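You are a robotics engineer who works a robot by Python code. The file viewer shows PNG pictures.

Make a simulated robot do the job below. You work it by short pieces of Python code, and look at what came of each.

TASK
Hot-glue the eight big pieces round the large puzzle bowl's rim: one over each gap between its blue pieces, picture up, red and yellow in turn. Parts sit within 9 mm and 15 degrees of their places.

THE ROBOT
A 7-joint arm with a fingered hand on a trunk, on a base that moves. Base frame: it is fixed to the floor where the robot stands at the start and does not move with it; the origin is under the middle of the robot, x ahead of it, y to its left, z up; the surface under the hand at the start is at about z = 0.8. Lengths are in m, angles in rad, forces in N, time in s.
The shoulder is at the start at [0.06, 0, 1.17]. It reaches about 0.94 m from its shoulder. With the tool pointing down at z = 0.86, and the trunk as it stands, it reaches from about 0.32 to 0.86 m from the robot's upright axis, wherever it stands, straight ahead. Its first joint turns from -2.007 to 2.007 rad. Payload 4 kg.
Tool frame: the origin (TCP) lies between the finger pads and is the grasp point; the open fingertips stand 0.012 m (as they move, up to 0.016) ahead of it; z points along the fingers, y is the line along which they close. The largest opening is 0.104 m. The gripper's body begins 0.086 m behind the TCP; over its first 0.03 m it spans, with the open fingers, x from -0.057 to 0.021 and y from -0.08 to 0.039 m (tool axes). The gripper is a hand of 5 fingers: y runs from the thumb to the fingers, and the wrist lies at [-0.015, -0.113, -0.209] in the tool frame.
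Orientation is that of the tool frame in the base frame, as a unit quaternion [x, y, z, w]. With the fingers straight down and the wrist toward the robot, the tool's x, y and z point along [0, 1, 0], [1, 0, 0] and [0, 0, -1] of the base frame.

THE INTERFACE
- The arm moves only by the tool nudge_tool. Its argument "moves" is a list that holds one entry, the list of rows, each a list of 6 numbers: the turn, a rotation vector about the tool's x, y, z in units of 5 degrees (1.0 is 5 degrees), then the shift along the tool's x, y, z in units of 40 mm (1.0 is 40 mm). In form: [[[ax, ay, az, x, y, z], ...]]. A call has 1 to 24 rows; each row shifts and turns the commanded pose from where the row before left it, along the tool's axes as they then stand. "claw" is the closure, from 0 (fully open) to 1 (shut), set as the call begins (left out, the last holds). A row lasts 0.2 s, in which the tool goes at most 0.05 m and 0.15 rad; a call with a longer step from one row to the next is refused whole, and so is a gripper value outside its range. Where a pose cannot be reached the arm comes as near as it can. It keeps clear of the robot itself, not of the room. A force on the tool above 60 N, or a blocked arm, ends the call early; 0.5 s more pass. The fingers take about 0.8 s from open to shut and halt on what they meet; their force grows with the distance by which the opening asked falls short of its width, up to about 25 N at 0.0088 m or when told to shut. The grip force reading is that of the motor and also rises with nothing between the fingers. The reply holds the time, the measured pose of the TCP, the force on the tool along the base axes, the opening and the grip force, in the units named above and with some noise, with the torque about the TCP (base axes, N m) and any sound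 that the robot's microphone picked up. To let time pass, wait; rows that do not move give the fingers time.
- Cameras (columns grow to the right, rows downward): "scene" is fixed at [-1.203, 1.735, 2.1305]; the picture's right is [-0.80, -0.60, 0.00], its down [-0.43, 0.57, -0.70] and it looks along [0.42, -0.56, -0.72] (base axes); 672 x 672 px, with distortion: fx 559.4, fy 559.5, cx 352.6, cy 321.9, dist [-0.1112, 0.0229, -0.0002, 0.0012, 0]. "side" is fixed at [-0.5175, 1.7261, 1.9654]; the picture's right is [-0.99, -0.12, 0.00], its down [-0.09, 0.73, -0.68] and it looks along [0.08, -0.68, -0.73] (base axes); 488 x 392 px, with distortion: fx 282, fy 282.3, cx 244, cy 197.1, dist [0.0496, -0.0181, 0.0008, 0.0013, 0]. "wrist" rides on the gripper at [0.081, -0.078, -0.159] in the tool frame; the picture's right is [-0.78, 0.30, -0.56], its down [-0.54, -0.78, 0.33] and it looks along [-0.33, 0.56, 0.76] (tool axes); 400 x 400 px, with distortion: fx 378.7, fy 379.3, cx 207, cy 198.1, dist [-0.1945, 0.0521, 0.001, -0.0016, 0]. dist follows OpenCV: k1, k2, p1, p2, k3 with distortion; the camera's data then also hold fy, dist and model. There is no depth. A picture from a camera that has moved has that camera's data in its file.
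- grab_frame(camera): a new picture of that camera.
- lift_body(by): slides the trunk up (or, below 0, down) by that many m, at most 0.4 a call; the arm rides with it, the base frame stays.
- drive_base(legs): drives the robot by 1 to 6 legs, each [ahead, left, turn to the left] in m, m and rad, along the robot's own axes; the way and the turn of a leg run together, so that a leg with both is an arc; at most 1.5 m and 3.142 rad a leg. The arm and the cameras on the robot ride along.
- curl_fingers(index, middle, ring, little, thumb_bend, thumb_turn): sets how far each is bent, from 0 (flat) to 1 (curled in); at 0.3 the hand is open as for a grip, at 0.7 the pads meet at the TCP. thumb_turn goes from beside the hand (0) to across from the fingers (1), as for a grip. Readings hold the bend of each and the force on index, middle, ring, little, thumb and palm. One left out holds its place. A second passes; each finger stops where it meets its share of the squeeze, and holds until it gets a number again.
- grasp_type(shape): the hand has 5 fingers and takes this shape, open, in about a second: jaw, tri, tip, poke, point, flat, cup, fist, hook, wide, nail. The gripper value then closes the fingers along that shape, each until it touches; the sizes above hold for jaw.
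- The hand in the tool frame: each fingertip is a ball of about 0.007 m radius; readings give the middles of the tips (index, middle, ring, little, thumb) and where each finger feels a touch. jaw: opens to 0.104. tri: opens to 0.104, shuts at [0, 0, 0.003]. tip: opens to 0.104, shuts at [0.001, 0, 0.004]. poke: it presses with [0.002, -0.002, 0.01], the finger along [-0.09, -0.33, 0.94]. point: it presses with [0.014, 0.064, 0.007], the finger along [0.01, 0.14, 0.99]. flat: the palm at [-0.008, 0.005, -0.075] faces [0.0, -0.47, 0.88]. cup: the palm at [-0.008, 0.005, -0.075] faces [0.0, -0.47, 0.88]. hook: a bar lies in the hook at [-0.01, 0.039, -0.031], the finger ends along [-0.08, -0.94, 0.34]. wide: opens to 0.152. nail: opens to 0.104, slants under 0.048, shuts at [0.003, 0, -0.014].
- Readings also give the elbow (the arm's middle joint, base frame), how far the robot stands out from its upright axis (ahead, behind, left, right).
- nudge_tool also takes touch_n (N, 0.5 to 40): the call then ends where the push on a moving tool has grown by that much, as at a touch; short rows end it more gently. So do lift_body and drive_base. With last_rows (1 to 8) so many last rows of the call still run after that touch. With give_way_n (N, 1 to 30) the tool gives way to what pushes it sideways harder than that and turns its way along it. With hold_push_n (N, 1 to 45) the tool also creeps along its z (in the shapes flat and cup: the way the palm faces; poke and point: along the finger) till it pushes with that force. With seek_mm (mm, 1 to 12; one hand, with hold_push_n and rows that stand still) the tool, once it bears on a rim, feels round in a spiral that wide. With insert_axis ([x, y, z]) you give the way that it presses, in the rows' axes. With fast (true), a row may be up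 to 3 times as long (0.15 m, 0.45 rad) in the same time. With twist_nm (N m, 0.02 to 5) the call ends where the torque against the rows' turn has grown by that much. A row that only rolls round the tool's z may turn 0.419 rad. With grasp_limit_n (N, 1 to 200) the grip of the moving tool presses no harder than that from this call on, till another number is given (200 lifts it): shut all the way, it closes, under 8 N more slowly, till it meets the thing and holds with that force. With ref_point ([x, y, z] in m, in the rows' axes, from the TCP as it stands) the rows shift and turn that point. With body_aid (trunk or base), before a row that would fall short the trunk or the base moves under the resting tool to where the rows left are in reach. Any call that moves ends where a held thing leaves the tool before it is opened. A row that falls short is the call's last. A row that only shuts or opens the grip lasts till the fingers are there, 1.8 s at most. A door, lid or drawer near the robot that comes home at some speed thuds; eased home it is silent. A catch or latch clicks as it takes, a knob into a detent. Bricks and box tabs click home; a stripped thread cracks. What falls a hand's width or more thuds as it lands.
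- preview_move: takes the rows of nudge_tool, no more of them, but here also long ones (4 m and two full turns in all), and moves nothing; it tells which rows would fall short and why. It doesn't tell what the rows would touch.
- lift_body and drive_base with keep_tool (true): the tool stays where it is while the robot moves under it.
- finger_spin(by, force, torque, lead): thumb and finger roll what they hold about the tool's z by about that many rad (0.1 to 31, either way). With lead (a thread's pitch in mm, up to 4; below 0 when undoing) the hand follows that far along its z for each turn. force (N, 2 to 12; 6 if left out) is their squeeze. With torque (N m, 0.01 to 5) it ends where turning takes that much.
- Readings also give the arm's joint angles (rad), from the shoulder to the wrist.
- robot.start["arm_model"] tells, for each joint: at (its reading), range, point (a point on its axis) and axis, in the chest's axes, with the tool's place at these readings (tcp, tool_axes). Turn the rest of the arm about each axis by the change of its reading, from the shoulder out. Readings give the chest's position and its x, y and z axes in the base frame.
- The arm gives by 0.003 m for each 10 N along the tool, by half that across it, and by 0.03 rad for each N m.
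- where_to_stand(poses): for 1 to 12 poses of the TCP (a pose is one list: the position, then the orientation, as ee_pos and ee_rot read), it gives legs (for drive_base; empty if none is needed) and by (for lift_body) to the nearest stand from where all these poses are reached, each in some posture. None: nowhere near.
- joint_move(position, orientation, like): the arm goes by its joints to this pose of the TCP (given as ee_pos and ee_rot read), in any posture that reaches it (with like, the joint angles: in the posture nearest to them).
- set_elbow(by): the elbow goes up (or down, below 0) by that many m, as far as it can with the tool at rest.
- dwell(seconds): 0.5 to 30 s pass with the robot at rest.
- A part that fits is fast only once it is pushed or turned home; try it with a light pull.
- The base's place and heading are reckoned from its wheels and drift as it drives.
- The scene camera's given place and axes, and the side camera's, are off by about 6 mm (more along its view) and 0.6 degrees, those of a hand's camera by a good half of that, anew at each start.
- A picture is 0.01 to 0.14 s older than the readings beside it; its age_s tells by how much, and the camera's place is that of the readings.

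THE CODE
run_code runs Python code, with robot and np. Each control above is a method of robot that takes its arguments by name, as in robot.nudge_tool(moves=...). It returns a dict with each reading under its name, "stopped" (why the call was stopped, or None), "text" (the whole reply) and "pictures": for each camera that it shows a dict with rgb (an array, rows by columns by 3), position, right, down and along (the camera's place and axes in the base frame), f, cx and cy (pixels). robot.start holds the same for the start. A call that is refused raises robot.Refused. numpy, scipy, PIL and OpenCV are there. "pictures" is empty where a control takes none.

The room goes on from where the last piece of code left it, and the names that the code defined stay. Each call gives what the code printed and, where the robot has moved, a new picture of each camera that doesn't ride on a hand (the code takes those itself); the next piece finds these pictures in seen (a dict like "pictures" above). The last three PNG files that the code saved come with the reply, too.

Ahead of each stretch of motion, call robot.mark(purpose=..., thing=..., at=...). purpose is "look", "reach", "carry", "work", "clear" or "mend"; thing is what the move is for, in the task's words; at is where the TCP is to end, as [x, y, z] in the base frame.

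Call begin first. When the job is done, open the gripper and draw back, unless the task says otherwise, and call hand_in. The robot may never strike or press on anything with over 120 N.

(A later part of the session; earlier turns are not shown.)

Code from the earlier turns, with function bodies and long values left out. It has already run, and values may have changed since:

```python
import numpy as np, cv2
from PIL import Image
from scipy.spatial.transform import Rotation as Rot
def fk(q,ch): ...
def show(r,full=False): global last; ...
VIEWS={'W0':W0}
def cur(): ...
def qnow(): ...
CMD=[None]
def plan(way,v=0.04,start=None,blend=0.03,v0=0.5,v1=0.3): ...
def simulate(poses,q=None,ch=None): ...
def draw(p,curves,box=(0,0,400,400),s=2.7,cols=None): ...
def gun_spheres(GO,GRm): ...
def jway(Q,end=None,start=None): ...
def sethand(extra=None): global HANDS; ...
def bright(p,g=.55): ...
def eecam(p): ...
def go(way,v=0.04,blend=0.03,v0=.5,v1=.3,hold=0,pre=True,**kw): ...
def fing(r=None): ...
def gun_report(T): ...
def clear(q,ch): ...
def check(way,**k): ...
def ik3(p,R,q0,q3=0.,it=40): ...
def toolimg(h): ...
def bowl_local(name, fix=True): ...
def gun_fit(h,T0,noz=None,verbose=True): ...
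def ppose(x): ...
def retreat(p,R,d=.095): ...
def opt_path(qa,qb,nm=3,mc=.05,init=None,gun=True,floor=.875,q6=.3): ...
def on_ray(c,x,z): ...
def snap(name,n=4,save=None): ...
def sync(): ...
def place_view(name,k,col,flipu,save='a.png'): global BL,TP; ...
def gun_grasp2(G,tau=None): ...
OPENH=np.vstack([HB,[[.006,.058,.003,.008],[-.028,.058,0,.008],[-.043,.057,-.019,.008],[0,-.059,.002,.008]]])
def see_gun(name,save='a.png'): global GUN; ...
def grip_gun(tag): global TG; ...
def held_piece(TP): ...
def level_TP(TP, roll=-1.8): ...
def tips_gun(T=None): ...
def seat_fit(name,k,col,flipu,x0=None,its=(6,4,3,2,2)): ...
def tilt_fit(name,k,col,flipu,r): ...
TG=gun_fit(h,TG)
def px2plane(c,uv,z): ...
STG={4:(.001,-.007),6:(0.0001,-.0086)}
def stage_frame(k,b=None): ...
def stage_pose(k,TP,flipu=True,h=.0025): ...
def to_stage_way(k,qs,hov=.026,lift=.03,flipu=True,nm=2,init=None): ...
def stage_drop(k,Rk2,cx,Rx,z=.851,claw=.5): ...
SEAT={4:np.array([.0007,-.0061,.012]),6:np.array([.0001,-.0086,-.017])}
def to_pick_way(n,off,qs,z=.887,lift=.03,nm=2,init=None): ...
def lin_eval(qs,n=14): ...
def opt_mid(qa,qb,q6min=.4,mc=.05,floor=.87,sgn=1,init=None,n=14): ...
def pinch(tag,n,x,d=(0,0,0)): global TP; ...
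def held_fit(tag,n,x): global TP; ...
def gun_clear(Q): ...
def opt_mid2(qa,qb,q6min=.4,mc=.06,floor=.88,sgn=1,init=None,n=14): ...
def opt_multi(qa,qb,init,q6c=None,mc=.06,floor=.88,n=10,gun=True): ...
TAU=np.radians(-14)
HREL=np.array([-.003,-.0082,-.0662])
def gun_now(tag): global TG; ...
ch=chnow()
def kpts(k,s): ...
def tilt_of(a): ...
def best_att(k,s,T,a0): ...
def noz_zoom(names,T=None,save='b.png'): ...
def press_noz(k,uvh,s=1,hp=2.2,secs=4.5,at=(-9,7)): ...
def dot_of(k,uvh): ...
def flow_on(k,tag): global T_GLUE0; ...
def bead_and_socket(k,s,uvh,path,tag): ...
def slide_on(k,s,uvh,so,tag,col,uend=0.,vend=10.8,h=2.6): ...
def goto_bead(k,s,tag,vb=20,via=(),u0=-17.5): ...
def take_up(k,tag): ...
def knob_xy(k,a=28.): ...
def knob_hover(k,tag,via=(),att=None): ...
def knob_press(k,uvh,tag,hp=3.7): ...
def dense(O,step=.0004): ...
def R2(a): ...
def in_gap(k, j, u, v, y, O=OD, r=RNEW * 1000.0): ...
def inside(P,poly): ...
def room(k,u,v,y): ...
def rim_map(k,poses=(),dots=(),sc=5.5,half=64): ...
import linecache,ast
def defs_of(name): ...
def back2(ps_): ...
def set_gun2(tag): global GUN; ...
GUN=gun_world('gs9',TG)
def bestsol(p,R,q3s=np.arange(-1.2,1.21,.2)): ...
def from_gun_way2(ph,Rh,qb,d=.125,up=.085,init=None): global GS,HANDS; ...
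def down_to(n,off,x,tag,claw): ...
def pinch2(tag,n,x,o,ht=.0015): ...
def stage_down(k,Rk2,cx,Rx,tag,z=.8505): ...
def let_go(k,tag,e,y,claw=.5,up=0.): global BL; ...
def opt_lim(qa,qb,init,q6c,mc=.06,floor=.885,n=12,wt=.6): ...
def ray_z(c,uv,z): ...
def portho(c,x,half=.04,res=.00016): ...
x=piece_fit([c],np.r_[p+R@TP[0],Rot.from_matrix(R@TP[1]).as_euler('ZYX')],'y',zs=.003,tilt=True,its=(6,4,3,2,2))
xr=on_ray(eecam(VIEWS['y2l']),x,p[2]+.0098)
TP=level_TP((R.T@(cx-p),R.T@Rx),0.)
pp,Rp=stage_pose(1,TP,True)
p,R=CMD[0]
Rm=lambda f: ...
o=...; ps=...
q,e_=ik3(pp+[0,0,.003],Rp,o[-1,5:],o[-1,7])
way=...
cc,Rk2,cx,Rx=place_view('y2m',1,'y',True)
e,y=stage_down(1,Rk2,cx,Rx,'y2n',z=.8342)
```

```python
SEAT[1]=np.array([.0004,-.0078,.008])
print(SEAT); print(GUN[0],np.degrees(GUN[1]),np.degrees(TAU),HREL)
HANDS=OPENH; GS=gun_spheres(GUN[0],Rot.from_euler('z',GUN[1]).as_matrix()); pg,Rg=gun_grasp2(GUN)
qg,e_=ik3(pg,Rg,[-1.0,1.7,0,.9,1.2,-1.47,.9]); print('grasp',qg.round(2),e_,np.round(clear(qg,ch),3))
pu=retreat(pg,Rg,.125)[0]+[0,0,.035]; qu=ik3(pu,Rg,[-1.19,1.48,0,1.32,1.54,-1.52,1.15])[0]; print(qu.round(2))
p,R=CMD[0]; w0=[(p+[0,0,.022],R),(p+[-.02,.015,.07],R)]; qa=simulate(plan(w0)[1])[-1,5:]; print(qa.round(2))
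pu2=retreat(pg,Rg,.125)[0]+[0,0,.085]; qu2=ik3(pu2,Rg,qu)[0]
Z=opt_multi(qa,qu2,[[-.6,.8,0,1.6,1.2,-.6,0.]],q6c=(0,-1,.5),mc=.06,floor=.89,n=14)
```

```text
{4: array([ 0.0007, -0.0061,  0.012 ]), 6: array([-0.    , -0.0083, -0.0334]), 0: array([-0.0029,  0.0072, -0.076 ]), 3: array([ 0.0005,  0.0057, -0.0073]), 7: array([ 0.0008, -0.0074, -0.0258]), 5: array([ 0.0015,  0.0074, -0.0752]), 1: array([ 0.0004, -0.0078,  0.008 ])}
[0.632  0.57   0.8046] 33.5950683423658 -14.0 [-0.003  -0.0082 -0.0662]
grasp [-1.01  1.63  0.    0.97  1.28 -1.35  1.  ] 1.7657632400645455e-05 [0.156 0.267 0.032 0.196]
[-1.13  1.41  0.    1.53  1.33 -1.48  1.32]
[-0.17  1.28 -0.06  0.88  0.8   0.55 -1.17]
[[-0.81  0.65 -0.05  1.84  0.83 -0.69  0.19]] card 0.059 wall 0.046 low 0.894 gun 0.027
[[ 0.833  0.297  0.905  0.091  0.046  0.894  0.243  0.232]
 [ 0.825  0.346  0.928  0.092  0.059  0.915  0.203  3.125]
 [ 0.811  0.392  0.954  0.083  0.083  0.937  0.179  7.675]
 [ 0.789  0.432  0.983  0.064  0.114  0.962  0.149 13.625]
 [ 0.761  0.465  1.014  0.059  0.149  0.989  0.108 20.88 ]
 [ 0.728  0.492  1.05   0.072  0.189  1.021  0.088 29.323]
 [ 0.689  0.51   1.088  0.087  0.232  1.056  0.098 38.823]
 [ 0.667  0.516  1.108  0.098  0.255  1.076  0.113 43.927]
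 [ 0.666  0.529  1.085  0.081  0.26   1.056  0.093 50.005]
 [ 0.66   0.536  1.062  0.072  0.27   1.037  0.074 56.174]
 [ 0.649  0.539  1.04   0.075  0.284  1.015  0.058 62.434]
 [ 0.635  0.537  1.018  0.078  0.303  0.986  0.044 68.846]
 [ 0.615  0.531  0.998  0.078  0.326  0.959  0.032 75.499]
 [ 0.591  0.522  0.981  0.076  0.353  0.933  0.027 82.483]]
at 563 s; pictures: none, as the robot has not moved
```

```python
robot.mark(purpose='reach',thing='glue gun',at=pg.round(3).tolist())
go(w0,v=.03,blend=.012,v0=.15,v1=.7)
h=snap('rim1'); BL=bowl_local('rim1'); r=seat_fit('rim1',1,'y',True,SEAT[1],its=(6,4,3,2,2)); tilt_fit('rim1',1,'y',True,r); SEAT1b=r
pm,Rm_=fk(Z[0],ch)[:2]
r=robot.joint_move(position=pm.tolist(),orientation=Rot.from_matrix(Rm_).as_quat().tolist(),like=Z[0].tolist()); show(r); print(r['joint angles'])
show(robot.grasp_type(shape='jaw')); sync()
HANDS=OPENH; Q=opt_path(qnow(),qu2,nm=2,mc=.055,q6=-9,floor=.87,init=np.linspace(qnow(),qu2,4)[1:3])
way=jway(Q,(pu2,Rg))+[(pu,Rg),retreat(pg,Rg,.095),retreat(pg,Rg,.035)]
s,ps,o=check(way,v=.045,blend=.02,v0=.5,v1=.25); print(gun_clear(o[:,5:]).round(3))
```

```text
t 564.3 p [0.8339, 0.2945, 0.9034] F [0.6, 0.1, -1.4] w 0.0479 g 0.1 ff [0.0, 0.0, 0.1, 0.0, 0.0, 0.0] stop None
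  err [-0.0002 -0.0005 -0.0008] [-0.0005  0.0015  0.0005] q [-0.178, 1.283, -0.079, 0.881, 0.831, 0.553, -1.187]
bowl local d(mm) [-0.7 -0.4 -0.3] dphi 0.02 n 190 med 0.38
piece y [0.8533 0.2813 0.8399] ypr [-123.3    0.     0. ] n [97] med 0.65
seat (u,v) mm [ 1.2 -8. ] yaw -1.3
piece y [0.8529 0.2811 0.8406] ypr [-122.1    2.3    2. ] n [102] med 0.57
rim1 [ 0.8 -7.8  3. ] [-0.2  2.3  2. ]
t 566.8 p [0.6666, 0.5167, 1.1081] F [-0.6, -1.0, 0.5] w 0.0479 g 0.0 ff [0.0, 0.0, 0.0, 0.0, 0.1, 0.0] stop None
[-0.787, 0.649, -0.019, 1.841, 0.843, -0.698, 0.168]
t 567.7 p [0.6668, 0.5166, 1.1078] F [-0.1, 0.2, 0.1] w 0.1019 g 0.0 ff [0.0, 0.0, 0.0, 0.0, 0.0, 0.1] stop None
opt: card 0.061 wall 0.256 low 0.919 gun 0.031 len 0.16 [[0.67, 0.52, 1.11], [0.66, 0.52, 1.09], [0.64, 0.52, 1.07], [0.63, 0.52, 1.05], [0.61, 0.53, 1.04], [0.6, 0.53, 1.02], [0.59, 0.52, 1.0], [0.58, 0.52, 0.97]]
13 rows; ikerr 0.0 clear card/wall/table/bowl [0.062  0.2623 0.0323 0.1898] q [-0.96  1.59  0.13  1.12  1.15 -1.47  1.07] maxdq [0.03 0.13 0.03 0.15 0.05 0.14 0.14] q2max 1.59
[0.099 0.086 0.074 0.064 0.056 0.049 0.041 0.032 0.023 0.023 0.011 0.018 0.016]
at 568 s; pictures: scene, side, b.png
```

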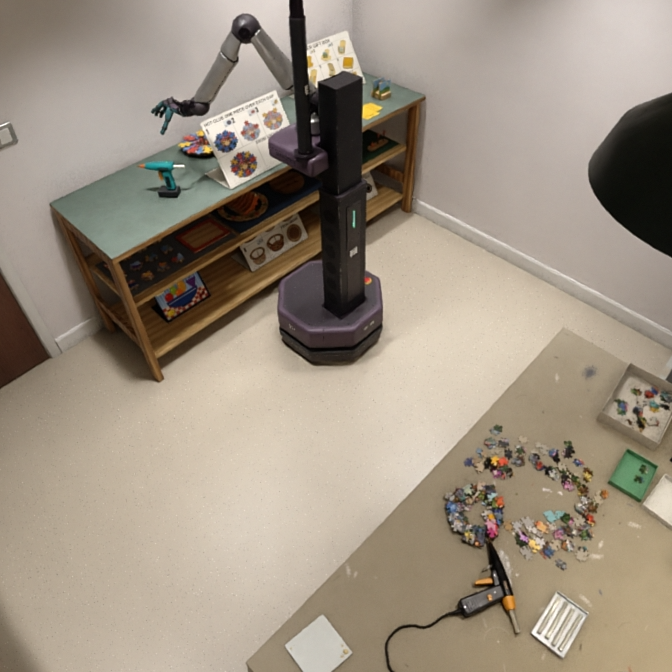

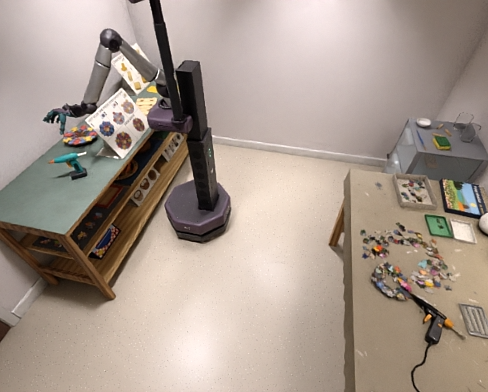

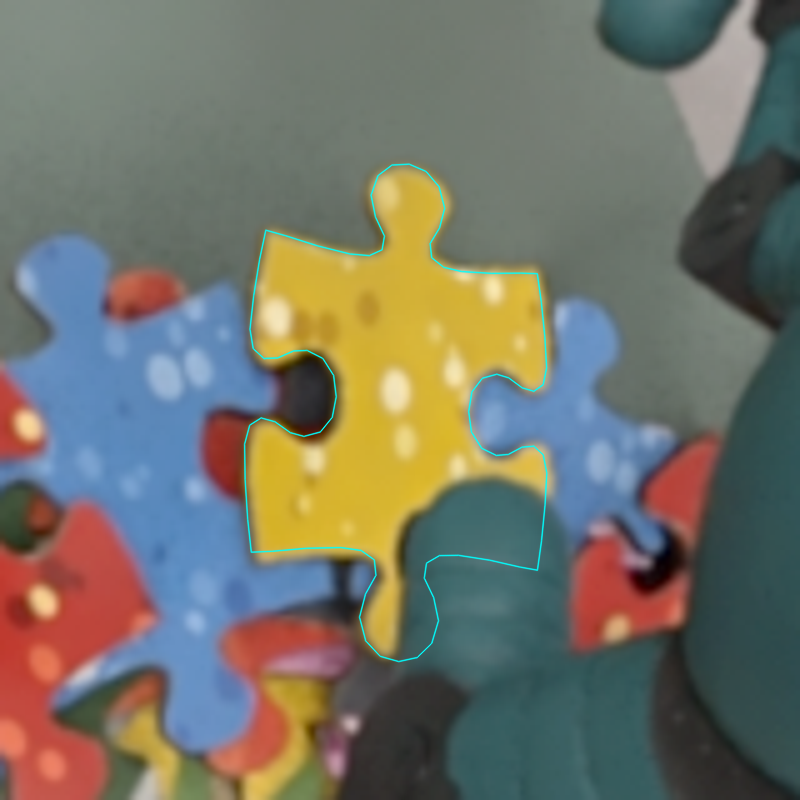

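```python
SEAT[1]=np.array([.0008,-.0079,-.005])
go(way,v=.042,blend=.02,v0=.5,v1=.22,claw=0.,grasp_limit_n=200); see_gun('gg6'); print(GUN[0],np.degrees(GUN[1])); fing()
```

```text
t 571.2 p [0.6564, 0.5587, 0.8893] F [-0.2, -0.5, 0.5] w 0.1028 g 0.1 ff [0.0, 0.1, 0.0, 0.1, 0.1, 0.1] stop None
  err [ 0.0005 -0.0014  0.0011] [-0.0021 -0.0048  0.0024] q [-0.956, 1.588, 0.133, 1.124, 1.147, -1.473, 1.075]
gunfit n 32 15 rms 0.18 noz tool [ 57.3 -43.3  85.4] dir [ 0.064 -0.24   0.969] up [ 0.998  0.016 -0.062]
gun world [0.6314 0.569  0.8053] ypr [33.7  0.2 -0.2]
[0.6314 0.569  0.8053] 33.67805040525724
  t 571.2 bend [0.31, 0.3, 0.3, 0.31, 0.3, 0.97] ff [0.0, 0.1, 0.0, 0.1, 0.1, 0.1] F [-0.2, -0.5, 0.5] tq [-0.02, 0.0, -0.02] 
   tips [[0.0062, 0.0569, 0.0031], [-0.0109, 0.0587, 0.0039], [-0.0278, 0.0602, -0.0003], [-0.0429, 0.0562, -0.0188], [-0.0005, -0.0586, 0.0011]]
at 571 s; pictures: scene, side, a.png
```

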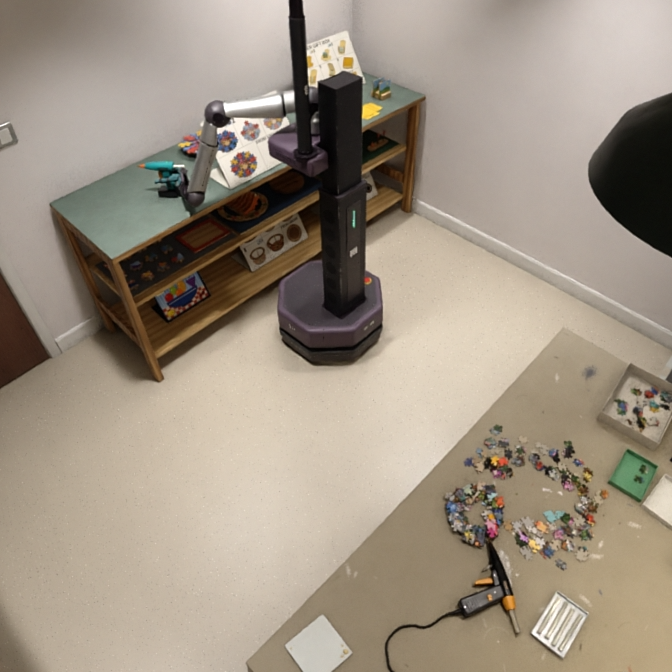

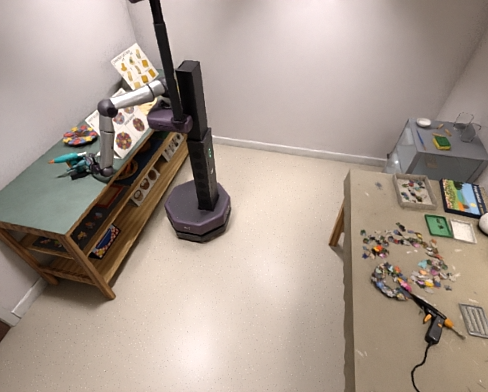

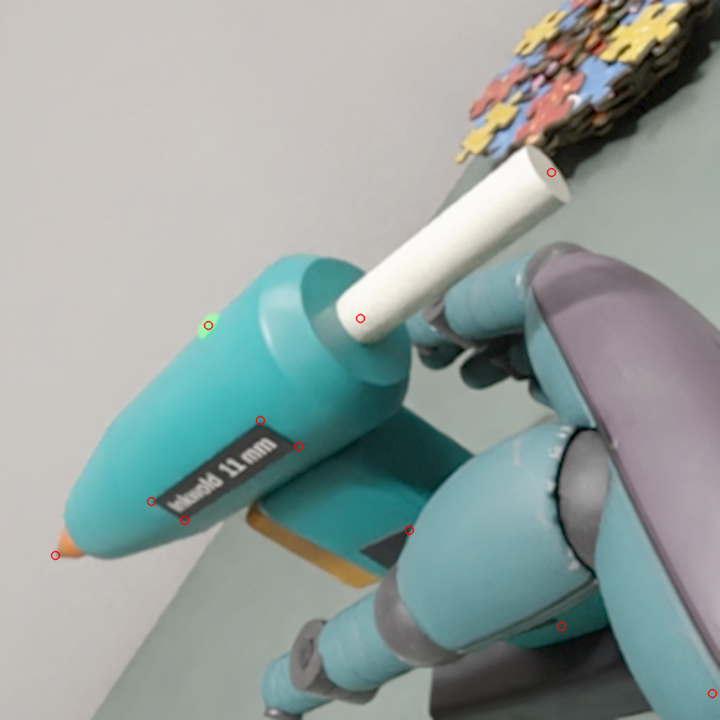

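```python
hits=[i for i in range(200,252) if 'thumb_turn' in ''.join(linecache.getlines('code%d'%i)) or 'grip_gun(' in ''.join(linecache.getlines('code%d'%i))]
print(hits)
for i in range(hits[-3] if len(hits)>2 else hits[0],252):
    src=''.join(linecache.getlines('code%d'%i))
    import re
    t=ast.parse(src) if src else None
    if t: print('#####',i); print('\n'.join(ast.get_source_segment(src,n) for n in t.body if not isinstance(n,ast.FunctionDef))[:700])
```

```text
'G23')
TAU=np.radians(-14)
HREL=np.array([-.003,-.0082,-.0662])
sync()
pg,Rg=gun_grasp2(GUN)
check([(pg,Rg)],v=.014)
go([(pg,Rg)],v=.014,v0=.7,v1=.35)
for i in range(3):
    show(robot.curl_fingers(ring=1,little=1)); fing(); ff=last['finger forces']
    if ff[2]>5 and ff[3]>5: break
gun_now('G24')
##### 217
show(robot.curl_fingers(thumb_turn=.66,thumb_bend=.36))
fing()
gun_now('G25')
Image.fromarray(draw(bright(toolimg(VIEWS['G25']),.7),[],(0,0,400,400),2.2)).save('a.png')
print(inspect.getsource(gun_fit))
##### 218
show(robot.curl_fingers(thumb_turn=.66,thumb_bend=.46))
fing()
gun_now('G26')
##### 219
TN=TG
sethand(held_gun(TG))
ch=chnow()
GLUE_OLD=dict(GLUE)
for k,s in [(4,1),(6,1),(0,-1),(1,1),(3,1),(5,1),(7,1)]: GLUE[k]=best_att(k,s,TG,GLUE_OLD[k]+[0,.5,-2])
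##### 220
sync()
X=gpt(4,-.017,.023,.018)
way=carry_way(4,X)
way[1]=gpose([.745,.645,.995],38,12,0)
s,ps,o=check(way,blend=.04,v=.045)
assert o[:,1].min()>.03 and o[:,0].max()<.001
robot.mark(purpose='carry',thing='glue gun to the gap',at=way[-1][0].round(3).tolist())
go(way,blend=.04,v=.045,v0=.3,v1=.2)
sync()
fing()
uvh=glue_view('g4a',4)
gun_report(TG)
tips_gun()
r=seat_fit('g4a',4,'r',True,SEAT[4])
##### 221
noz_zoom(['G26','g4a','x2b'])
print(inspect.getsource(gun_feats))
print(inspect.getsource(bowl_local))
##### 222
robot.mark(purpose='work',thing='lay hot glue beside the red piece',at=cur()[0].round(3).tolist())
show(robot.curl_fingers(index=1,middle=1,ring=.93,little=.88))
fing()
uvh=glue_view('g4b',4)
gun_report(TG)
tips_gun()
noz_zoom(['g4a','g4b'])
##### 223
noz_to(4,uvh,mm([[-17,21.5,7.5]]),v=.008,v0=.8,v1=.5,pre=False)
show(robot.curl_fingers(index=1,middle=1))
fing()
uvh=glue_view('g4c',4)
tips_gun()
noz_zoom(['g4b','g4c'])
##### 224
noz_to(4,uvh,mm([[-18,19.8,7.5]]),v=.008,v0=.8,v1=.5,pre=False)
show(robot.curl_fingers(index=1,middle=1))
fing()
uvh=glue_view('g4d',4)
tips_gun()
noz_zoom(['g4c','g4d'])
##### 225
for i in range(3):
    show(robot.curl_fingers(index=1,middle=1)); ff=last['finger forces']
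    if ff[0]+ff[1]>=12.9: break
fing()
T_GLUE0=last['clock']
uvh=glue_view('g4e',4)
tips_gun()
noz_zoom(['g4d','g4e'])
##### 226
noz_to(4,uvh,mm([[-12.5,19,7.2],[-4.5,19.6,7.2],[3.5,17.6,7.2],[11.5,17.4,7.2]]),v=.0038,blend=.002,v0=1,v1=.8,pre=False)
show(robot.curl_fingers(index=.825,middle=.82))
fing()
uvh=glue_view('g4f',4)
tips_gun()
noz_zoom(['g4e','g4f'])
print(last['clock']-T_GLUE0)
Image.fromarray(np.hstack([gap_ortho(n,4,half=.04,res=.000148,u0=0) for n in ['g4e','g4f']])).save('c.png')
##### 227
robot.mark(purpose='carry',thing='red piece onto the hot glue',at=(CMD[0][0]+newpose(B,4)[1]@(mm([.4,-11,2.4])-uvh)).round(3).tolist())
noz_to(4,uvh,mm([[10,14,9],[.4,-22.6,9],[.4,-22.6,3.4]]),v=.014,blend=.003,v0=.6,v1=.2,pre=False)
uvh=glue_view('g4g',4)
tips_gun()
noz_zoom(['g4g'])
print(last['clock']-T_GLUE0)
fing()
##### 228
noz_to(4,uvh,mm([[.6,-23,2.6],[.3,-10.8,2.6]]),v=.005,blend=.0012,v0=.6,v1=.7,pre=False,hold=1)
uvh=glue_view('g4h',4)
print(last['clock']-T_GLUE0)
fing()
r=seat_fit('g4h',4,'r',True,[0,0,0],its=(8,6,4,3,2,2))
Image.fromarray(np.hstack([gap_ortho(n,4,half=.04,res=.000148,u0=0) for n in ['g4g','g4h']])).save('c.png')
##### 229
press_noz(4,uvh)
uvh=glue_view('g4i',4)
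print(last['clock']-T_GLUE0)
tips_gun()
r=seat_fit('g4i',4,'r',True,[.001,0,0],its=(8,6,4,3,2,2))
##### 230
BONDED[4]=('r',1.4,.8,2.8)
T_SET={4:415.}
B[:]=BL
B[2]=.8379
uvh=goto_bead(6,1,'g6h')
r=seat_fit('g6h',6,'r',True,SEAT[6])
fing()
##### 231
BLk=BL.copy()
BL=bowl_local('l4b')
SEAT[6]=seat_fit('l4b',6,'r',True,SEAT[6])
BL=BLk
robot.mark(purpose='work',thing='lay hot glue beside the red piece',at=cur()[0].round(3).tolist())
for i in range(2):
    show(robot.curl_fingers(index=1,middle=1)); ff=last['finger forces']
    if ff[0]+ff[1]>=9.5: break
fing()
uvh=glue_view('g6i',6)
tips_gun()
print('dot at',(dot_of(6,uvh)*1e3).round(1))
noz_zoom(['g6h','g6i'])
##### 232
TGP=TG
noz_to(6,uvh,mm([[-17.3,19.9,7.3]]),v=.008,v0=.8,v1=.5,pre=False)
uvh=flow_on(6,'g6j')
noz_zoom(['g6i','g6j'])
##### 233
uvh,so=bead_and_socket(6,1,uvh,[(-7.5,21.6),(-1,21),(5.5,19.6),(13.2,19.2)],'g6k')
##### 234
uvh,r=slide_on(6,1,uvh,so,'g6l','r',uend=-.3)
##### 235
press_noz(6,uvh,hp=2.8)
uvh=glue_view('g6m',6)
r=seat_fit('g6m',6,'r',True,r,its=(5,4,3,2,2))
BONDED[6]=('r',*(r[:2]*1e3).round(1),round(np.degrees(r[2]),1))
B[:]=BL
B[2]=.8379
sethand(held_gun(TG))
GLUE[0]=best_att(0,-1,TGP,GLUE[0])
uvh=goto_bead(0,-1,'g0a')
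r=seat_fit('g0a',0,'r',True,SEAT[0])
fing()
##### 236
SEAT[0]=np.array([-.0029,.0072,-.076])
uvh=take_up(0,'g0b')
##### 237
TGP=TG
d=dot_of(0,uvh)
noz_to(0,uvh,[uvh+mm([-20,-18.2,0])-d*[1,1,0]],v=.008,v0=.8,v1=.5,pre=False)
uvh=flow_on(0,'g0c')
noz_zoom(['g0b','g0c'])
##### 238
uvh,so=bead_and_socket(0,-1,uvh,[(-11.5,19.8),(-4,20.6),(3,19.4),(10.5,19.2)],'g0d')
##### 239
uvh,r=slide_on(0,-1,uvh,so+[-.0008,0],'g0e','r',uend=-3.0,vend=10.2)
##### 240
robot.mark(purpose='work',thing='centre the red piece in the soft glue',at=(CMD[0][0]+newpose(B,0)[1]@(mm([-.3,-14.3,2.6])-uvh)).round(3).tolist())
noz_to(0,uvh,mm([[-2.9,12.5,4.5],[-3,12,8],[-5.5,-18.2,8],[-5.5,-18.2,5]]),v=.012,blend=.002,v0=.35,v1=.2,pre=False)
uvh=glue_view('g0f',0)
r=seat_fit('g0f',0,'r',True,r,its=(5,4,3,2,2))
print(last['clock']-T_GLUE0)
Image.fromarray(gap_ortho('g0f',0,half=.04,res=.000148,u0=0)).save('c.png')
##### 241
noz_to(0,uvh,mm([[-5.3,-18.4,2.7],[0,-14.3,2.7]]),v=.003,blend=.0012,v0=.8,v1=.6,pre=False,hold=1)
uvh=glue_view('g0g',0)
r=seat_fit('g0g',0,'r',True,[-.002,-.002,-.03],its=(7,5,4,3,2,2))
print(last['clock']-T_GLUE0)
fing()
Image.fromarray(gap_ortho('g0g',0,half=.04,res=.000148,u0=0)).save('c.png')
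##### 242
tgt=[-11,-9,3.6]
robot.mark(purpose='work',thing='press the piece into the glue',at=(CMD[0][0]+newpose(B,0)[1]@(mm(tgt)-uvh)).round(3).tolist())
u1=uvh+mm([.9,1.2,0])
noz_to(0,u1,mm([[-3.5,-18,4],[-4,-18,8],[-11,-9,8],tgt]),v=.007,blend=.002,v0=.5,v1=.3,pre=False,hold=2)
fing()
show(robot.dwell(seconds=4.5))
fing()
uvh=glue_view('g0h',0)
r=seat_fit('g0h',0,'r',True,r,its=(5,4,3,2,2))
BONDED[0]=('r',*(r[:2]*1e3).round(1),round(np.degrees(r[2]),1))
##### 243
B[:]=BL
B[2]=.8379
for k in (6,4,0): print(k,att_eval(k,GLUE[k],[(*(knob_xy(k)*1e-3),.004)],TG).round(3))
uvh=knob_hover(6,'k6a')
r=seat_fit('k6a',6,'r',True,[.0007,.0006,.026])
##### 244
import inspect
for f in [knob_xy,knob_hover,knob_press,glue_view,noz_to,noz_zoom,dot_of,goto_bead,take_up,flow_on,bead_and_socket,slide_on,press_noz]:
    print(inspect.getsource(f))
print(BONDED,GLUE,B,uvh)
##### 245
robot.mark(purpose='work',thing='check the bond of the red piece',at=(cur()[0]-[0,0,.005]).round(3).tolist())
uvh=knob_press(6,uvh,'k6b')
##### 246
for f in [best_att,att_eval,check,gun_clear,hop_way,back_way,gpose,gpt,set_gun,from_gun_way,to_gun_way]:
    print(inspect.getsource(f))
print(STO,np.degrees(STPSI),qnow())
##### 247
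sync()
sethand(held_gun(TG))
kx=knob_xy(4)
print(kx, gpt(4,*(kx*1e-3),.004))
for psi in [-40,-25,-10,5,20,40]:
    for th in [90,97,104]:
        o=att_eval(4,[psi,th,0],[(kx[0]*1e-3,kx[1]*1e-3,.004)],TG)[0]
        print(psi,th,o.round(3))
print(outl(np.zeros(3),np.eye(3)).shape)
O=outl(np.zeros(3),np.eye(3))
print((O[::max(1,len(O)//60),:2]*1e3).round(1).tolist())
##### 248
B[:]=BL
B[2]=.8379
BONDED[6]=('r',1.5,0.3,1.4)
uvh=knob_hover(4,'k4a',att=[-16,103,0])
r=seat_fit('k4a',4,'r',True,[.0014,.0008,np.radians(2.8)],its=(6,4,3,2,2))
##### 249
BONDED[4]=('r',1.5,1.0,2.2)
uvh=knob_press(4,uvh,'k4b',hp=3.5)
##### 250
kx=knob_xy(0)
print(kx, gpt(0,*(kx*1e-3),.004))
for psi in [5,20,35]:
    for th in [80,85,90]:
        o=att_eval(0,[psi,th,0],[(kx[0]*1e-3,kx[1]*1e-3,.004)],TG)[0]
        print(psi,th,o.round(3))
print(inspect.getsource(tilt_fit))
print(inspect.getsource(seat_fit))
print(inspect.getsource(gap_ortho))
print(inspect.getsource(bowl_local))
##### 251
uvh=knob_hover(0,'k0a',att=[22,83,0],via=[gpose([.80,.21,.859],8,92,0)])
r=seat_fit('k0a',0,'r',True,[-.0037,-.004,np.radians(-4.8)],its=(6,4,3,2,2))
print(last['clock']-T_SET[0])
at 571 s; pictures: none, as the robot has not moved
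```

```python
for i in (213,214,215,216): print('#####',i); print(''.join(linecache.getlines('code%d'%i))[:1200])
for n in ('G23','G24','G25','G26'):
    T=gun_fit(VIEWS[n],TG); print(n); gun_report(T)
```

```text
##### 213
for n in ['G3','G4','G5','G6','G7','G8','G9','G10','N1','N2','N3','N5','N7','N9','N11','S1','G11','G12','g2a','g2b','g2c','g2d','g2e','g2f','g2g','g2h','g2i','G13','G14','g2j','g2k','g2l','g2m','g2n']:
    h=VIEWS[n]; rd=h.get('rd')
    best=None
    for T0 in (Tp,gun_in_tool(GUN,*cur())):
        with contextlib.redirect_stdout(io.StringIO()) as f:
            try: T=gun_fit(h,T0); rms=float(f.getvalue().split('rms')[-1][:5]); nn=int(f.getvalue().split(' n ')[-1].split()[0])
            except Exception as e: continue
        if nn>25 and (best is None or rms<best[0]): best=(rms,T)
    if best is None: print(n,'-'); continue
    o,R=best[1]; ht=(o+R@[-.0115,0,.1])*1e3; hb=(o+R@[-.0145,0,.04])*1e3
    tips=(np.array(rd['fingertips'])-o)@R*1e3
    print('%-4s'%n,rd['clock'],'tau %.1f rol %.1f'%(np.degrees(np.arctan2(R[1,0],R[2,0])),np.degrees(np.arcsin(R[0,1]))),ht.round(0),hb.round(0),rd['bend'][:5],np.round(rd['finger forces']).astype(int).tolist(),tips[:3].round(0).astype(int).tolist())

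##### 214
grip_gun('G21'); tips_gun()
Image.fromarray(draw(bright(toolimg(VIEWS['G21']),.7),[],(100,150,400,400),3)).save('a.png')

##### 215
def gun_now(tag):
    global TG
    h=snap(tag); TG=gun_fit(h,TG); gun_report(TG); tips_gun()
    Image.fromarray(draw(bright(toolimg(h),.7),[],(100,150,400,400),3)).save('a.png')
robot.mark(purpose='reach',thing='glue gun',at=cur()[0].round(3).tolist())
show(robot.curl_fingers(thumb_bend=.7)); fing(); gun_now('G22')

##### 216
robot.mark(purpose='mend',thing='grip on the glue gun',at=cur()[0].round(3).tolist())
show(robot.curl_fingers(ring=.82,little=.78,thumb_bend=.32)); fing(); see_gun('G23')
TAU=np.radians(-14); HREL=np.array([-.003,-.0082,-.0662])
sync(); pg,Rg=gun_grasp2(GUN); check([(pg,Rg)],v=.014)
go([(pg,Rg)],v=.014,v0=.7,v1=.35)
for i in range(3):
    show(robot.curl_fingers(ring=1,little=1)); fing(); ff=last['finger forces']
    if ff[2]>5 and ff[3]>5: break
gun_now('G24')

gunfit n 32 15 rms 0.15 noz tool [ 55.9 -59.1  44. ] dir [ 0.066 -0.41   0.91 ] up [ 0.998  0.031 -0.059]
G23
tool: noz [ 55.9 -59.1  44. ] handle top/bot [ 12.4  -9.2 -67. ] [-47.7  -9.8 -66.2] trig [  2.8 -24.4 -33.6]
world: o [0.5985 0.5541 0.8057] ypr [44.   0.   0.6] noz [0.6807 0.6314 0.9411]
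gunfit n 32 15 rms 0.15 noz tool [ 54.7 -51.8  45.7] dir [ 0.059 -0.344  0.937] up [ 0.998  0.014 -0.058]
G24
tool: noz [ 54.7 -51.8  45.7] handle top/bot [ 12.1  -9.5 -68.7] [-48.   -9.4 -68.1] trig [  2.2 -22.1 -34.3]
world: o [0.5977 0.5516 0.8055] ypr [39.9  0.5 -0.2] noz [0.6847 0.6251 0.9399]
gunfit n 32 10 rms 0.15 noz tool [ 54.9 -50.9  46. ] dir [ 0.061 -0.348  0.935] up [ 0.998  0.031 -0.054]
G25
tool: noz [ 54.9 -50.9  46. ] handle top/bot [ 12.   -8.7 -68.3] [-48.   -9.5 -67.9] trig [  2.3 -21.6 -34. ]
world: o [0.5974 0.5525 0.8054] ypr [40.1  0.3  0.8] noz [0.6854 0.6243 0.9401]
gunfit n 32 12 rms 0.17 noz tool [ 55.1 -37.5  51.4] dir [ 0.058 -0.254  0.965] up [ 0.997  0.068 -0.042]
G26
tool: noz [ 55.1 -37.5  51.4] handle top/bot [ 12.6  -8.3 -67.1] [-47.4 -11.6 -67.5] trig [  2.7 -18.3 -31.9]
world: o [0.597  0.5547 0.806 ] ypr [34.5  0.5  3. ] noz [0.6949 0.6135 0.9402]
at 571 s; pictures: none, as the robot has not moved
```

```python
grip_gun('gg7'); tips_gun()
Image.fromarray(draw(bright(toolimg(VIEWS['gg7']),.7),[],(0,0,400,400),2.2)).save('a.png')
```

```text
t 572.4 p [0.6858, 0.5756, 0.8895] F [-0.4, 0.1, 0.3] w 0.1028 g 0.0 ff [0.0, 0.1, 0.0, 0.1, 0.8, 0.2] stop None
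  err [ 0.0001 -0.0007  0.0005] [-0.0005 -0.0061 -0.0007] q [-0.942, 1.637, 0.131, 0.976, 1.141, -1.422, 0.986]
   ['touch: [-, -, -, -, [0.0096, -0.018, -0.0767]]']
t 573.9 p [0.686, 0.5758, 0.8893] F [-0.7, 0.2, 1.1] w 0.0543 g 0.6 ff [0.0, 0.0, 0.1, 0.0, 0.6, 0.4] stop None
  t 573.9 bend [0.65, 0.73, 0.72, 0.71, 0.33, 0.97] ff [0.0, 0.0, 0.1, 0.0, 0.6, 0.4] F [-0.96, 0.49, 0.07] tq [0.0, -0.04, -0.01] 
   tips [[0.0075, 0.0101, 0.0048], [-0.0112, 0.0072, -0.0056], [-0.026, 0.0046, -0.0042], [-0.0398, 0.0052, -0.0109], [-0.0005, -0.0586, 0.0011]] 
   touch: [-, -, -, -, [0.0103, -0.0171, -0.0769]]
t 575.4 p [0.6856, 0.5755, 0.888] F [0.3, 0.7, 0.7] w 0.0389 g 3.2 ff [0.0, 0.0, 0.0, 4.3, 2.2, 0.8] stop None
  t 575.4 bend [0.76, 0.78, 0.89, 0.81, 0.33, 0.98] ff [0.0, 0.0, 0.0, 4.3, 2.2, 0.8] F [-0.1, -0.32, 0.36] tq [-0.11, -0.17, 0.01] 
   tips [[0.0059, -0.0056, -0.0046], [-0.01, -0.0073, -0.0115], [-0.0232, -0.0239, -0.0414], [-0.0332, -0.0152, -0.0253], [0.0005, -0.0603, 0.0024]] 
   touch: [-, -, -, [-0.0421, 0.0012, -0.0412], [0.0096, -0.0178, -0.0778]]
t 576.3 p [0.6853, 0.5757, 0.8879] F [1.8, -0.4, 0.4] w 0.0344 g 5.0 ff [0.1, 0.0, 4.2, 1.8, 0.6, 3.5] stop None
  t 576.3 bend [0.79, 0.78, 0.91, 0.82, 0.35, 0.99] ff [0.1, 0.0, 4.2, 1.8, 0.6, 3.5] F [0.86, -0.29, 0.57] tq [0.01, -0.07, -0.01] 
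   tips [[0.0053, -0.0107, -0.012], [-0.01, -0.0073, -0.0115], [-0.0232, -0.0234, -0.0452], [-0.0325, -0.0177, -0.0295], [-0.0013, -0.0584, 0.0014]] 
   touch: [-, -, [-0.0246, -0.0201, -0.0468], [-0.0399, -0.0006, -0.0401], [0.01, -0.0182, -0.0768]]
t 577.2 p [0.6852, 0.5759, 0.8878] F [2.3, 1.3, 0.2] w 0.0344 g 7.2 ff [0.0, 0.0, 7.6, 0.5, 0.3, 5.9] stop None
  t 577.2 bend [0.79, 0.78, 0.91, 0.83, 0.35, 0.99] ff [0.0, 0.0, 7.6, 0.5, 0.3, 5.9] F [1.16, 0.05, 0.07] tq [0.06, -0.08, -0.06] 
   tips [[0.0053, -0.0107, -0.012], [-0.01, -0.0073, -0.0115], [-0.0231, -0.0217, -0.0448], [-0.0336, -0.0161, -0.032], [-0.0013, -0.0584, 0.0014]] 
   touch: [-, -, [-0.0247, -0.0197, -0.0479], [-0.0479, 0.0112, -0.0758], [0.0098, -0.018, -0.0761]]
gunfit n 32 15 rms 0.18 noz tool [ 55.7 -45.5  49.1] dir [ 0.059 -0.298  0.953] up [ 0.998  0.006 -0.06 ]
tool: noz [ 55.7 -45.5  49.1] handle top/bot [ 13.   -8.7 -67.2] [-47.1  -8.2 -66.4] trig [  3.2 -19.5 -32.2]
world: o [0.6289 0.5681 0.8049] ypr [37.1  0.3 -0.3] noz [0.719  0.6372 0.9396]
tau -17.4 pitch 3.4 tips in gun [[41.2, -14.5, 89.0], [39.8, -17.7, 73.7], [11.5, 6.1, 62.5], [21.4, -2.9, 51.3], [67.8, 27.2, 81.3]]
at 577 s; pictures: scene, side, a.png
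```

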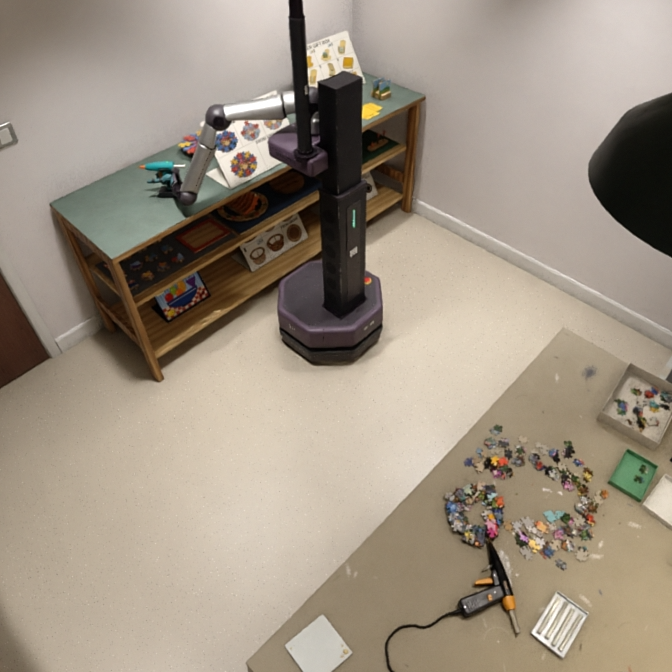

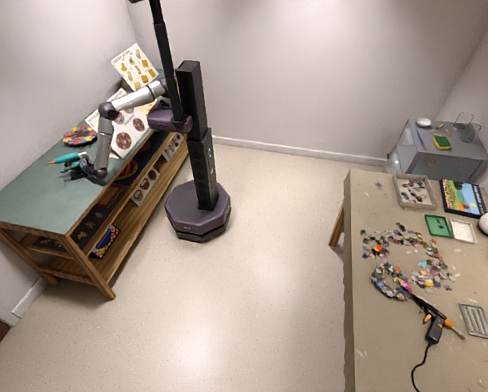

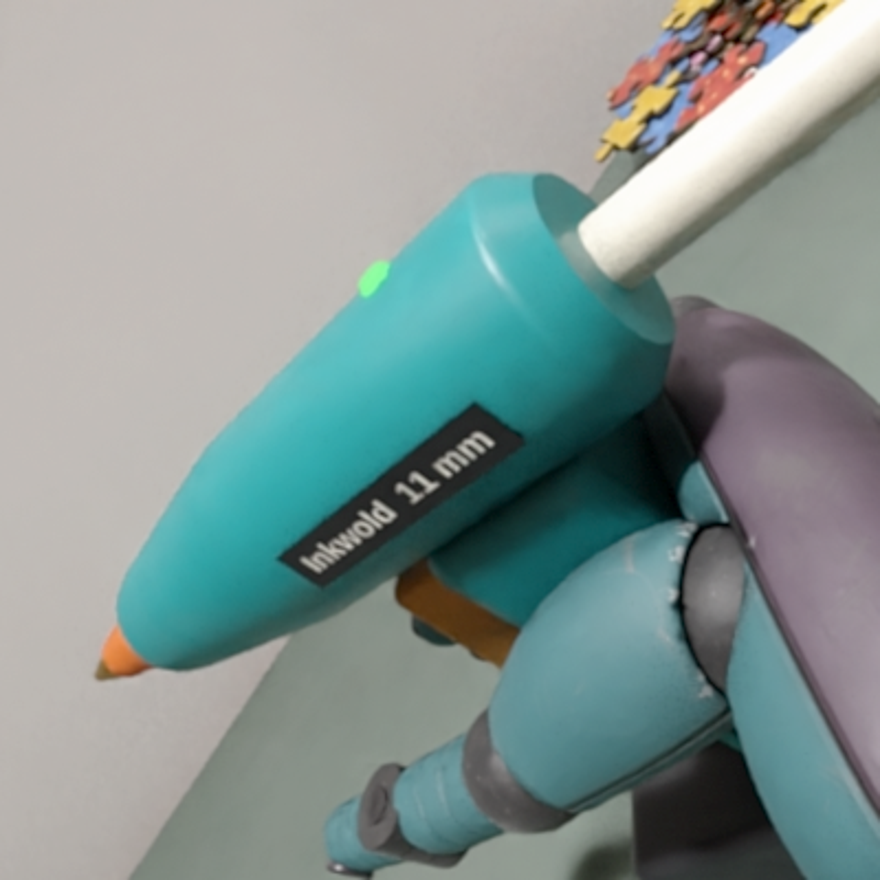

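```python
show(robot.curl_fingers(thumb_turn=.66,thumb_bend=.36,ring=1,little=1)); fing(); gun_now('gg8')
show(robot.curl_fingers(thumb_turn=.66,thumb_bend=.46)); fing(); gun_now('gg9')
for n in ('G24','G25','G26','g4a','g4b','g4e','g6j','g0c'):
    rd=VIEWS[n].get('rd'); print(n,rd['bend'],rd['finger forces'])
```

```text
t 578.7 p [0.6857, 0.5768, 0.8879] F [-0.4, -0.9, 0.5] w 0.0332 g 11.0 ff [0.1, 0.0, 8.8, 2.5, 1.5, 9.3] stop None
  t 578.7 bend [0.79, 0.78, 0.92, 0.84, 0.34, 0.84] ff [0.1, 0.0, 8.8, 2.5, 1.5, 9.3] F [0.53, -0.3, 0.16] tq [0.01, -0.16, -0.03] 
   tips [[0.0053, -0.0107, -0.012], [-0.01, -0.0073, -0.0115], [-0.0228, -0.0226, -0.0465], [-0.034, -0.0169, -0.0347], [0.0253, -0.0522, 0.0019]] 
   touch: [-, -, [-0.0248, -0.0192, -0.0484], [-0.0393, 0.0001, -0.0404], [0.0125, -0.0184, -0.0747]]
gunfit n 32 15 rms 0.17 noz tool [ 55.7 -48.8  47.5] dir [ 0.06  -0.325  0.944] up [ 0.998  0.009 -0.06 ]
tool: noz [ 55.7 -48.8  47.5] handle top/bot [ 13.   -8.8 -67.7] [-47.1  -8.3 -66.9] trig [  3.2 -20.5 -33. ]
world: o [0.6288 0.5692 0.8049] ypr [38.7  0.2 -0.3] noz [0.7168 0.6407 0.9398]
tau -19.0 pitch 3.4 tips in gun [[41.3, -16.1, 88.9], [39.7, -19.4, 73.7], [10.9, 6.6, 62.9], [19.5, -2.5, 51.0], [69.0, 18.4, 107.7]]
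t 580.2 p [0.6856, 0.5771, 0.8876] F [-0.4, 0.2, 0.2] w 0.0342 g 10.7 ff [0.1, 0.0, 8.9, 2.1, 2.6, 8.7] stop None
  t 580.2 bend [0.79, 0.78, 0.92, 0.84, 0.47, 0.75] ff [0.1, 0.0, 8.9, 2.1, 2.6, 8.7] F [0.35, -0.43, -0.14] tq [-0.04, -0.12, -0.01] 
   tips [[0.0053, -0.0107, -0.012], [-0.01, -0.0073, -0.0115], [-0.0228, -0.0226, -0.0465], [-0.034, -0.0169, -0.0347], [0.0383, -0.0452, -0.0008]] 
   touch: [-, -, [-0.0247, -0.0189, -0.0485], [-0.0379, -0.0009, -0.0397], [0.0429, -0.0413, -0.001]]
gunfit n 32 14 rms 0.27 noz tool [ 56.3 -48.5  47.4] dir [ 0.063 -0.323  0.944] up [ 0.998  0.01  -0.063]
tool: noz [ 56.3 -48.5  47.4] handle top/bot [ 13.2  -8.7 -67.8] [-46.9  -8.3 -66.9] trig [  3.5 -20.5 -33. ]
world: o [0.6287 0.5697 0.805 ] ypr [38.6  0.1 -0.2] noz [0.7168 0.6406 0.9401]
tau -18.9 pitch 3.6 tips in gun [[41.3, -16.0, 88.6], [39.8, -19.3, 73.3], [10.8, 6.7, 62.6], [19.4, -2.4, 50.7], [65.1, 12.6, 120.5]]
G24 [0.79, 0.78, 0.92, 0.87, 0.42, 0.84] [0.0, 0.0, 12.1, 3.3, 1.5, 11.8]
G25 [0.79, 0.78, 0.92, 0.87, 0.33, 0.66] [0.0, 0.0, 12.5, 3.5, 6.8, 14.3]
G26 [0.79, 0.78, 0.91, 0.87, 0.55, 0.82] [0.0, 0.0, 14.1, 1.8, 2.7, 11.5]
g4a [0.79, 0.78, 0.91, 0.88, 0.4, 0.62] [0.0, 0.0, 14.7, 1.4, 2.5, 10.5]
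g4b [0.85, 0.85, 0.91, 0.87, 0.46, 0.74] [1.0, 6.9, 11.3, 0.0, 4.5, 14.7]
g4e [0.86, 0.87, 0.91, 0.88, 0.44, 0.62] [6.2, 6.7, 9.7, 0.0, 2.9, 16.2]
g6j [0.87, 0.87, 0.91, 0.88, 0.45, 0.61] [7.0, 6.2, 8.6, 0.0, 4.6, 17.6]
g0c [0.87, 0.87, 0.91, 0.88, 0.45, 0.61] [7.0, 7.3, 8.3, 0.0, 4.8, 17.8]
at 580 s; pictures: scene, side, a.png
```

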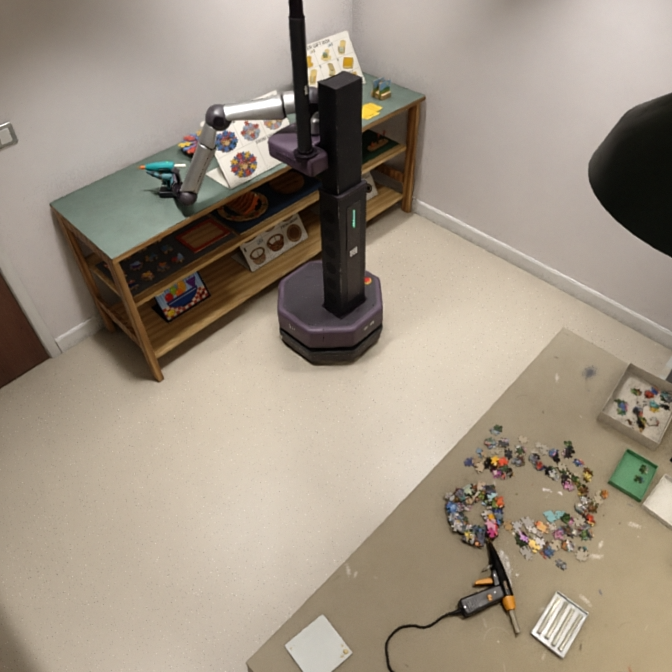

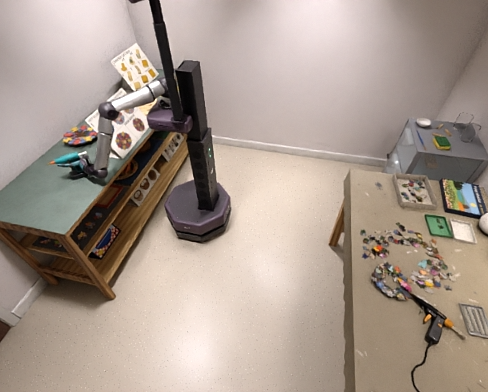

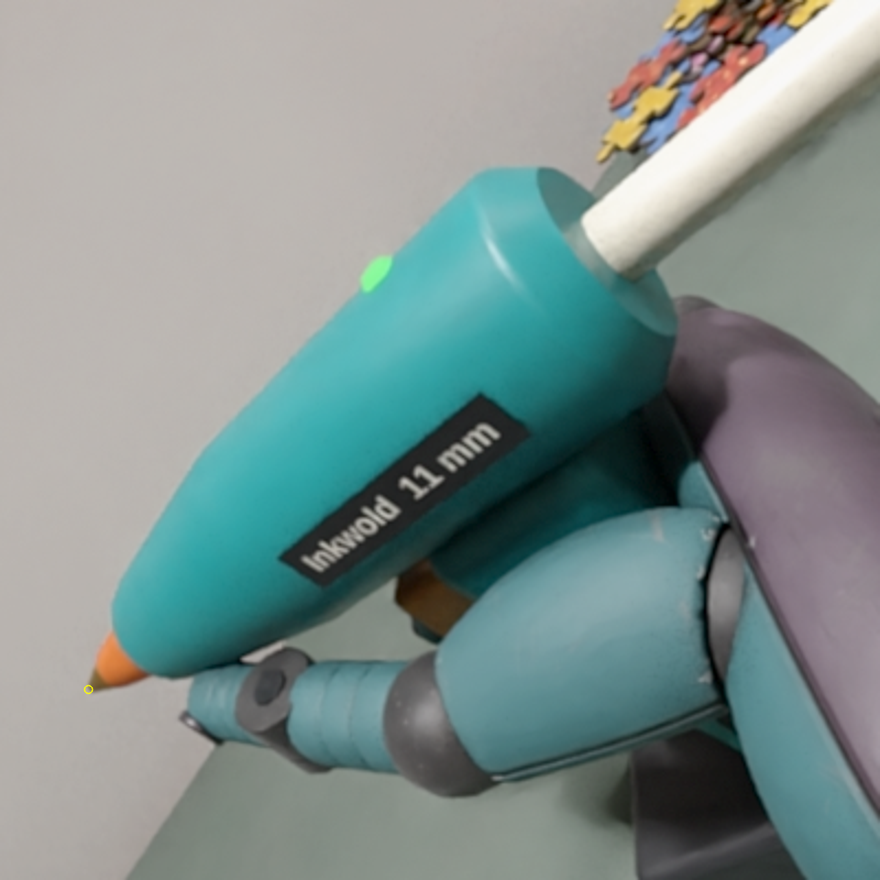

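```python
show(robot.curl_fingers(thumb_turn=.64,thumb_bend=.34)); fing(); gun_now('gg10')
```

```text
t 581.7 p [0.6857, 0.5772, 0.8883] F [-0.4, 0.6, -0.2] w 0.0441 g 13.5 ff [0.0, 0.1, 9.4, 2.0, 5.4, 10.9] stop None
  t 581.7 bend [0.79, 0.78, 0.91, 0.84, 0.33, 0.69] ff [0.0, 0.1, 9.4, 2.0, 5.4, 10.9] F [0.09, -0.06, 0.06] tq [-0.01, -0.1, 0.04] 
   tips [[0.0053, -0.0107, -0.012], [-0.01, -0.0073, -0.0115], [-0.0224, -0.0215, -0.0456], [-0.034, -0.0169, -0.0347], [0.0503, -0.0476, -0.0065]] 
   touch: [-, -, [-0.0229, -0.0194, -0.0475], [-0.038, 0.0003, -0.0396], [0.0176, -0.0171, -0.0747]]
gunfit n 32 10 rms 0.12 noz tool [ 55.7 -45.9  48.7] dir [ 0.059 -0.316  0.947] up [ 0.998  0.029 -0.052]
tool: noz [ 55.7 -45.9  48.7] handle top/bot [ 13.1  -7.7 -67.1] [-46.9  -8.5 -66.8] trig [  3.3 -19.4 -32.4]
world: o [0.6286 0.5702 0.8053] ypr [38.2  0.2  0.8] noz [0.7187 0.6388 0.9402]
tau -18.4 pitch 3.4 tips in gun [[41.2, -14.7, 89.2], [39.7, -18.3, 74.0], [11.2, 5.9, 63.0], [19.4, -2.1, 51.0], [60.7, 19.1, 132.8]]
at 582 s; pictures: scene, side, a.png
```

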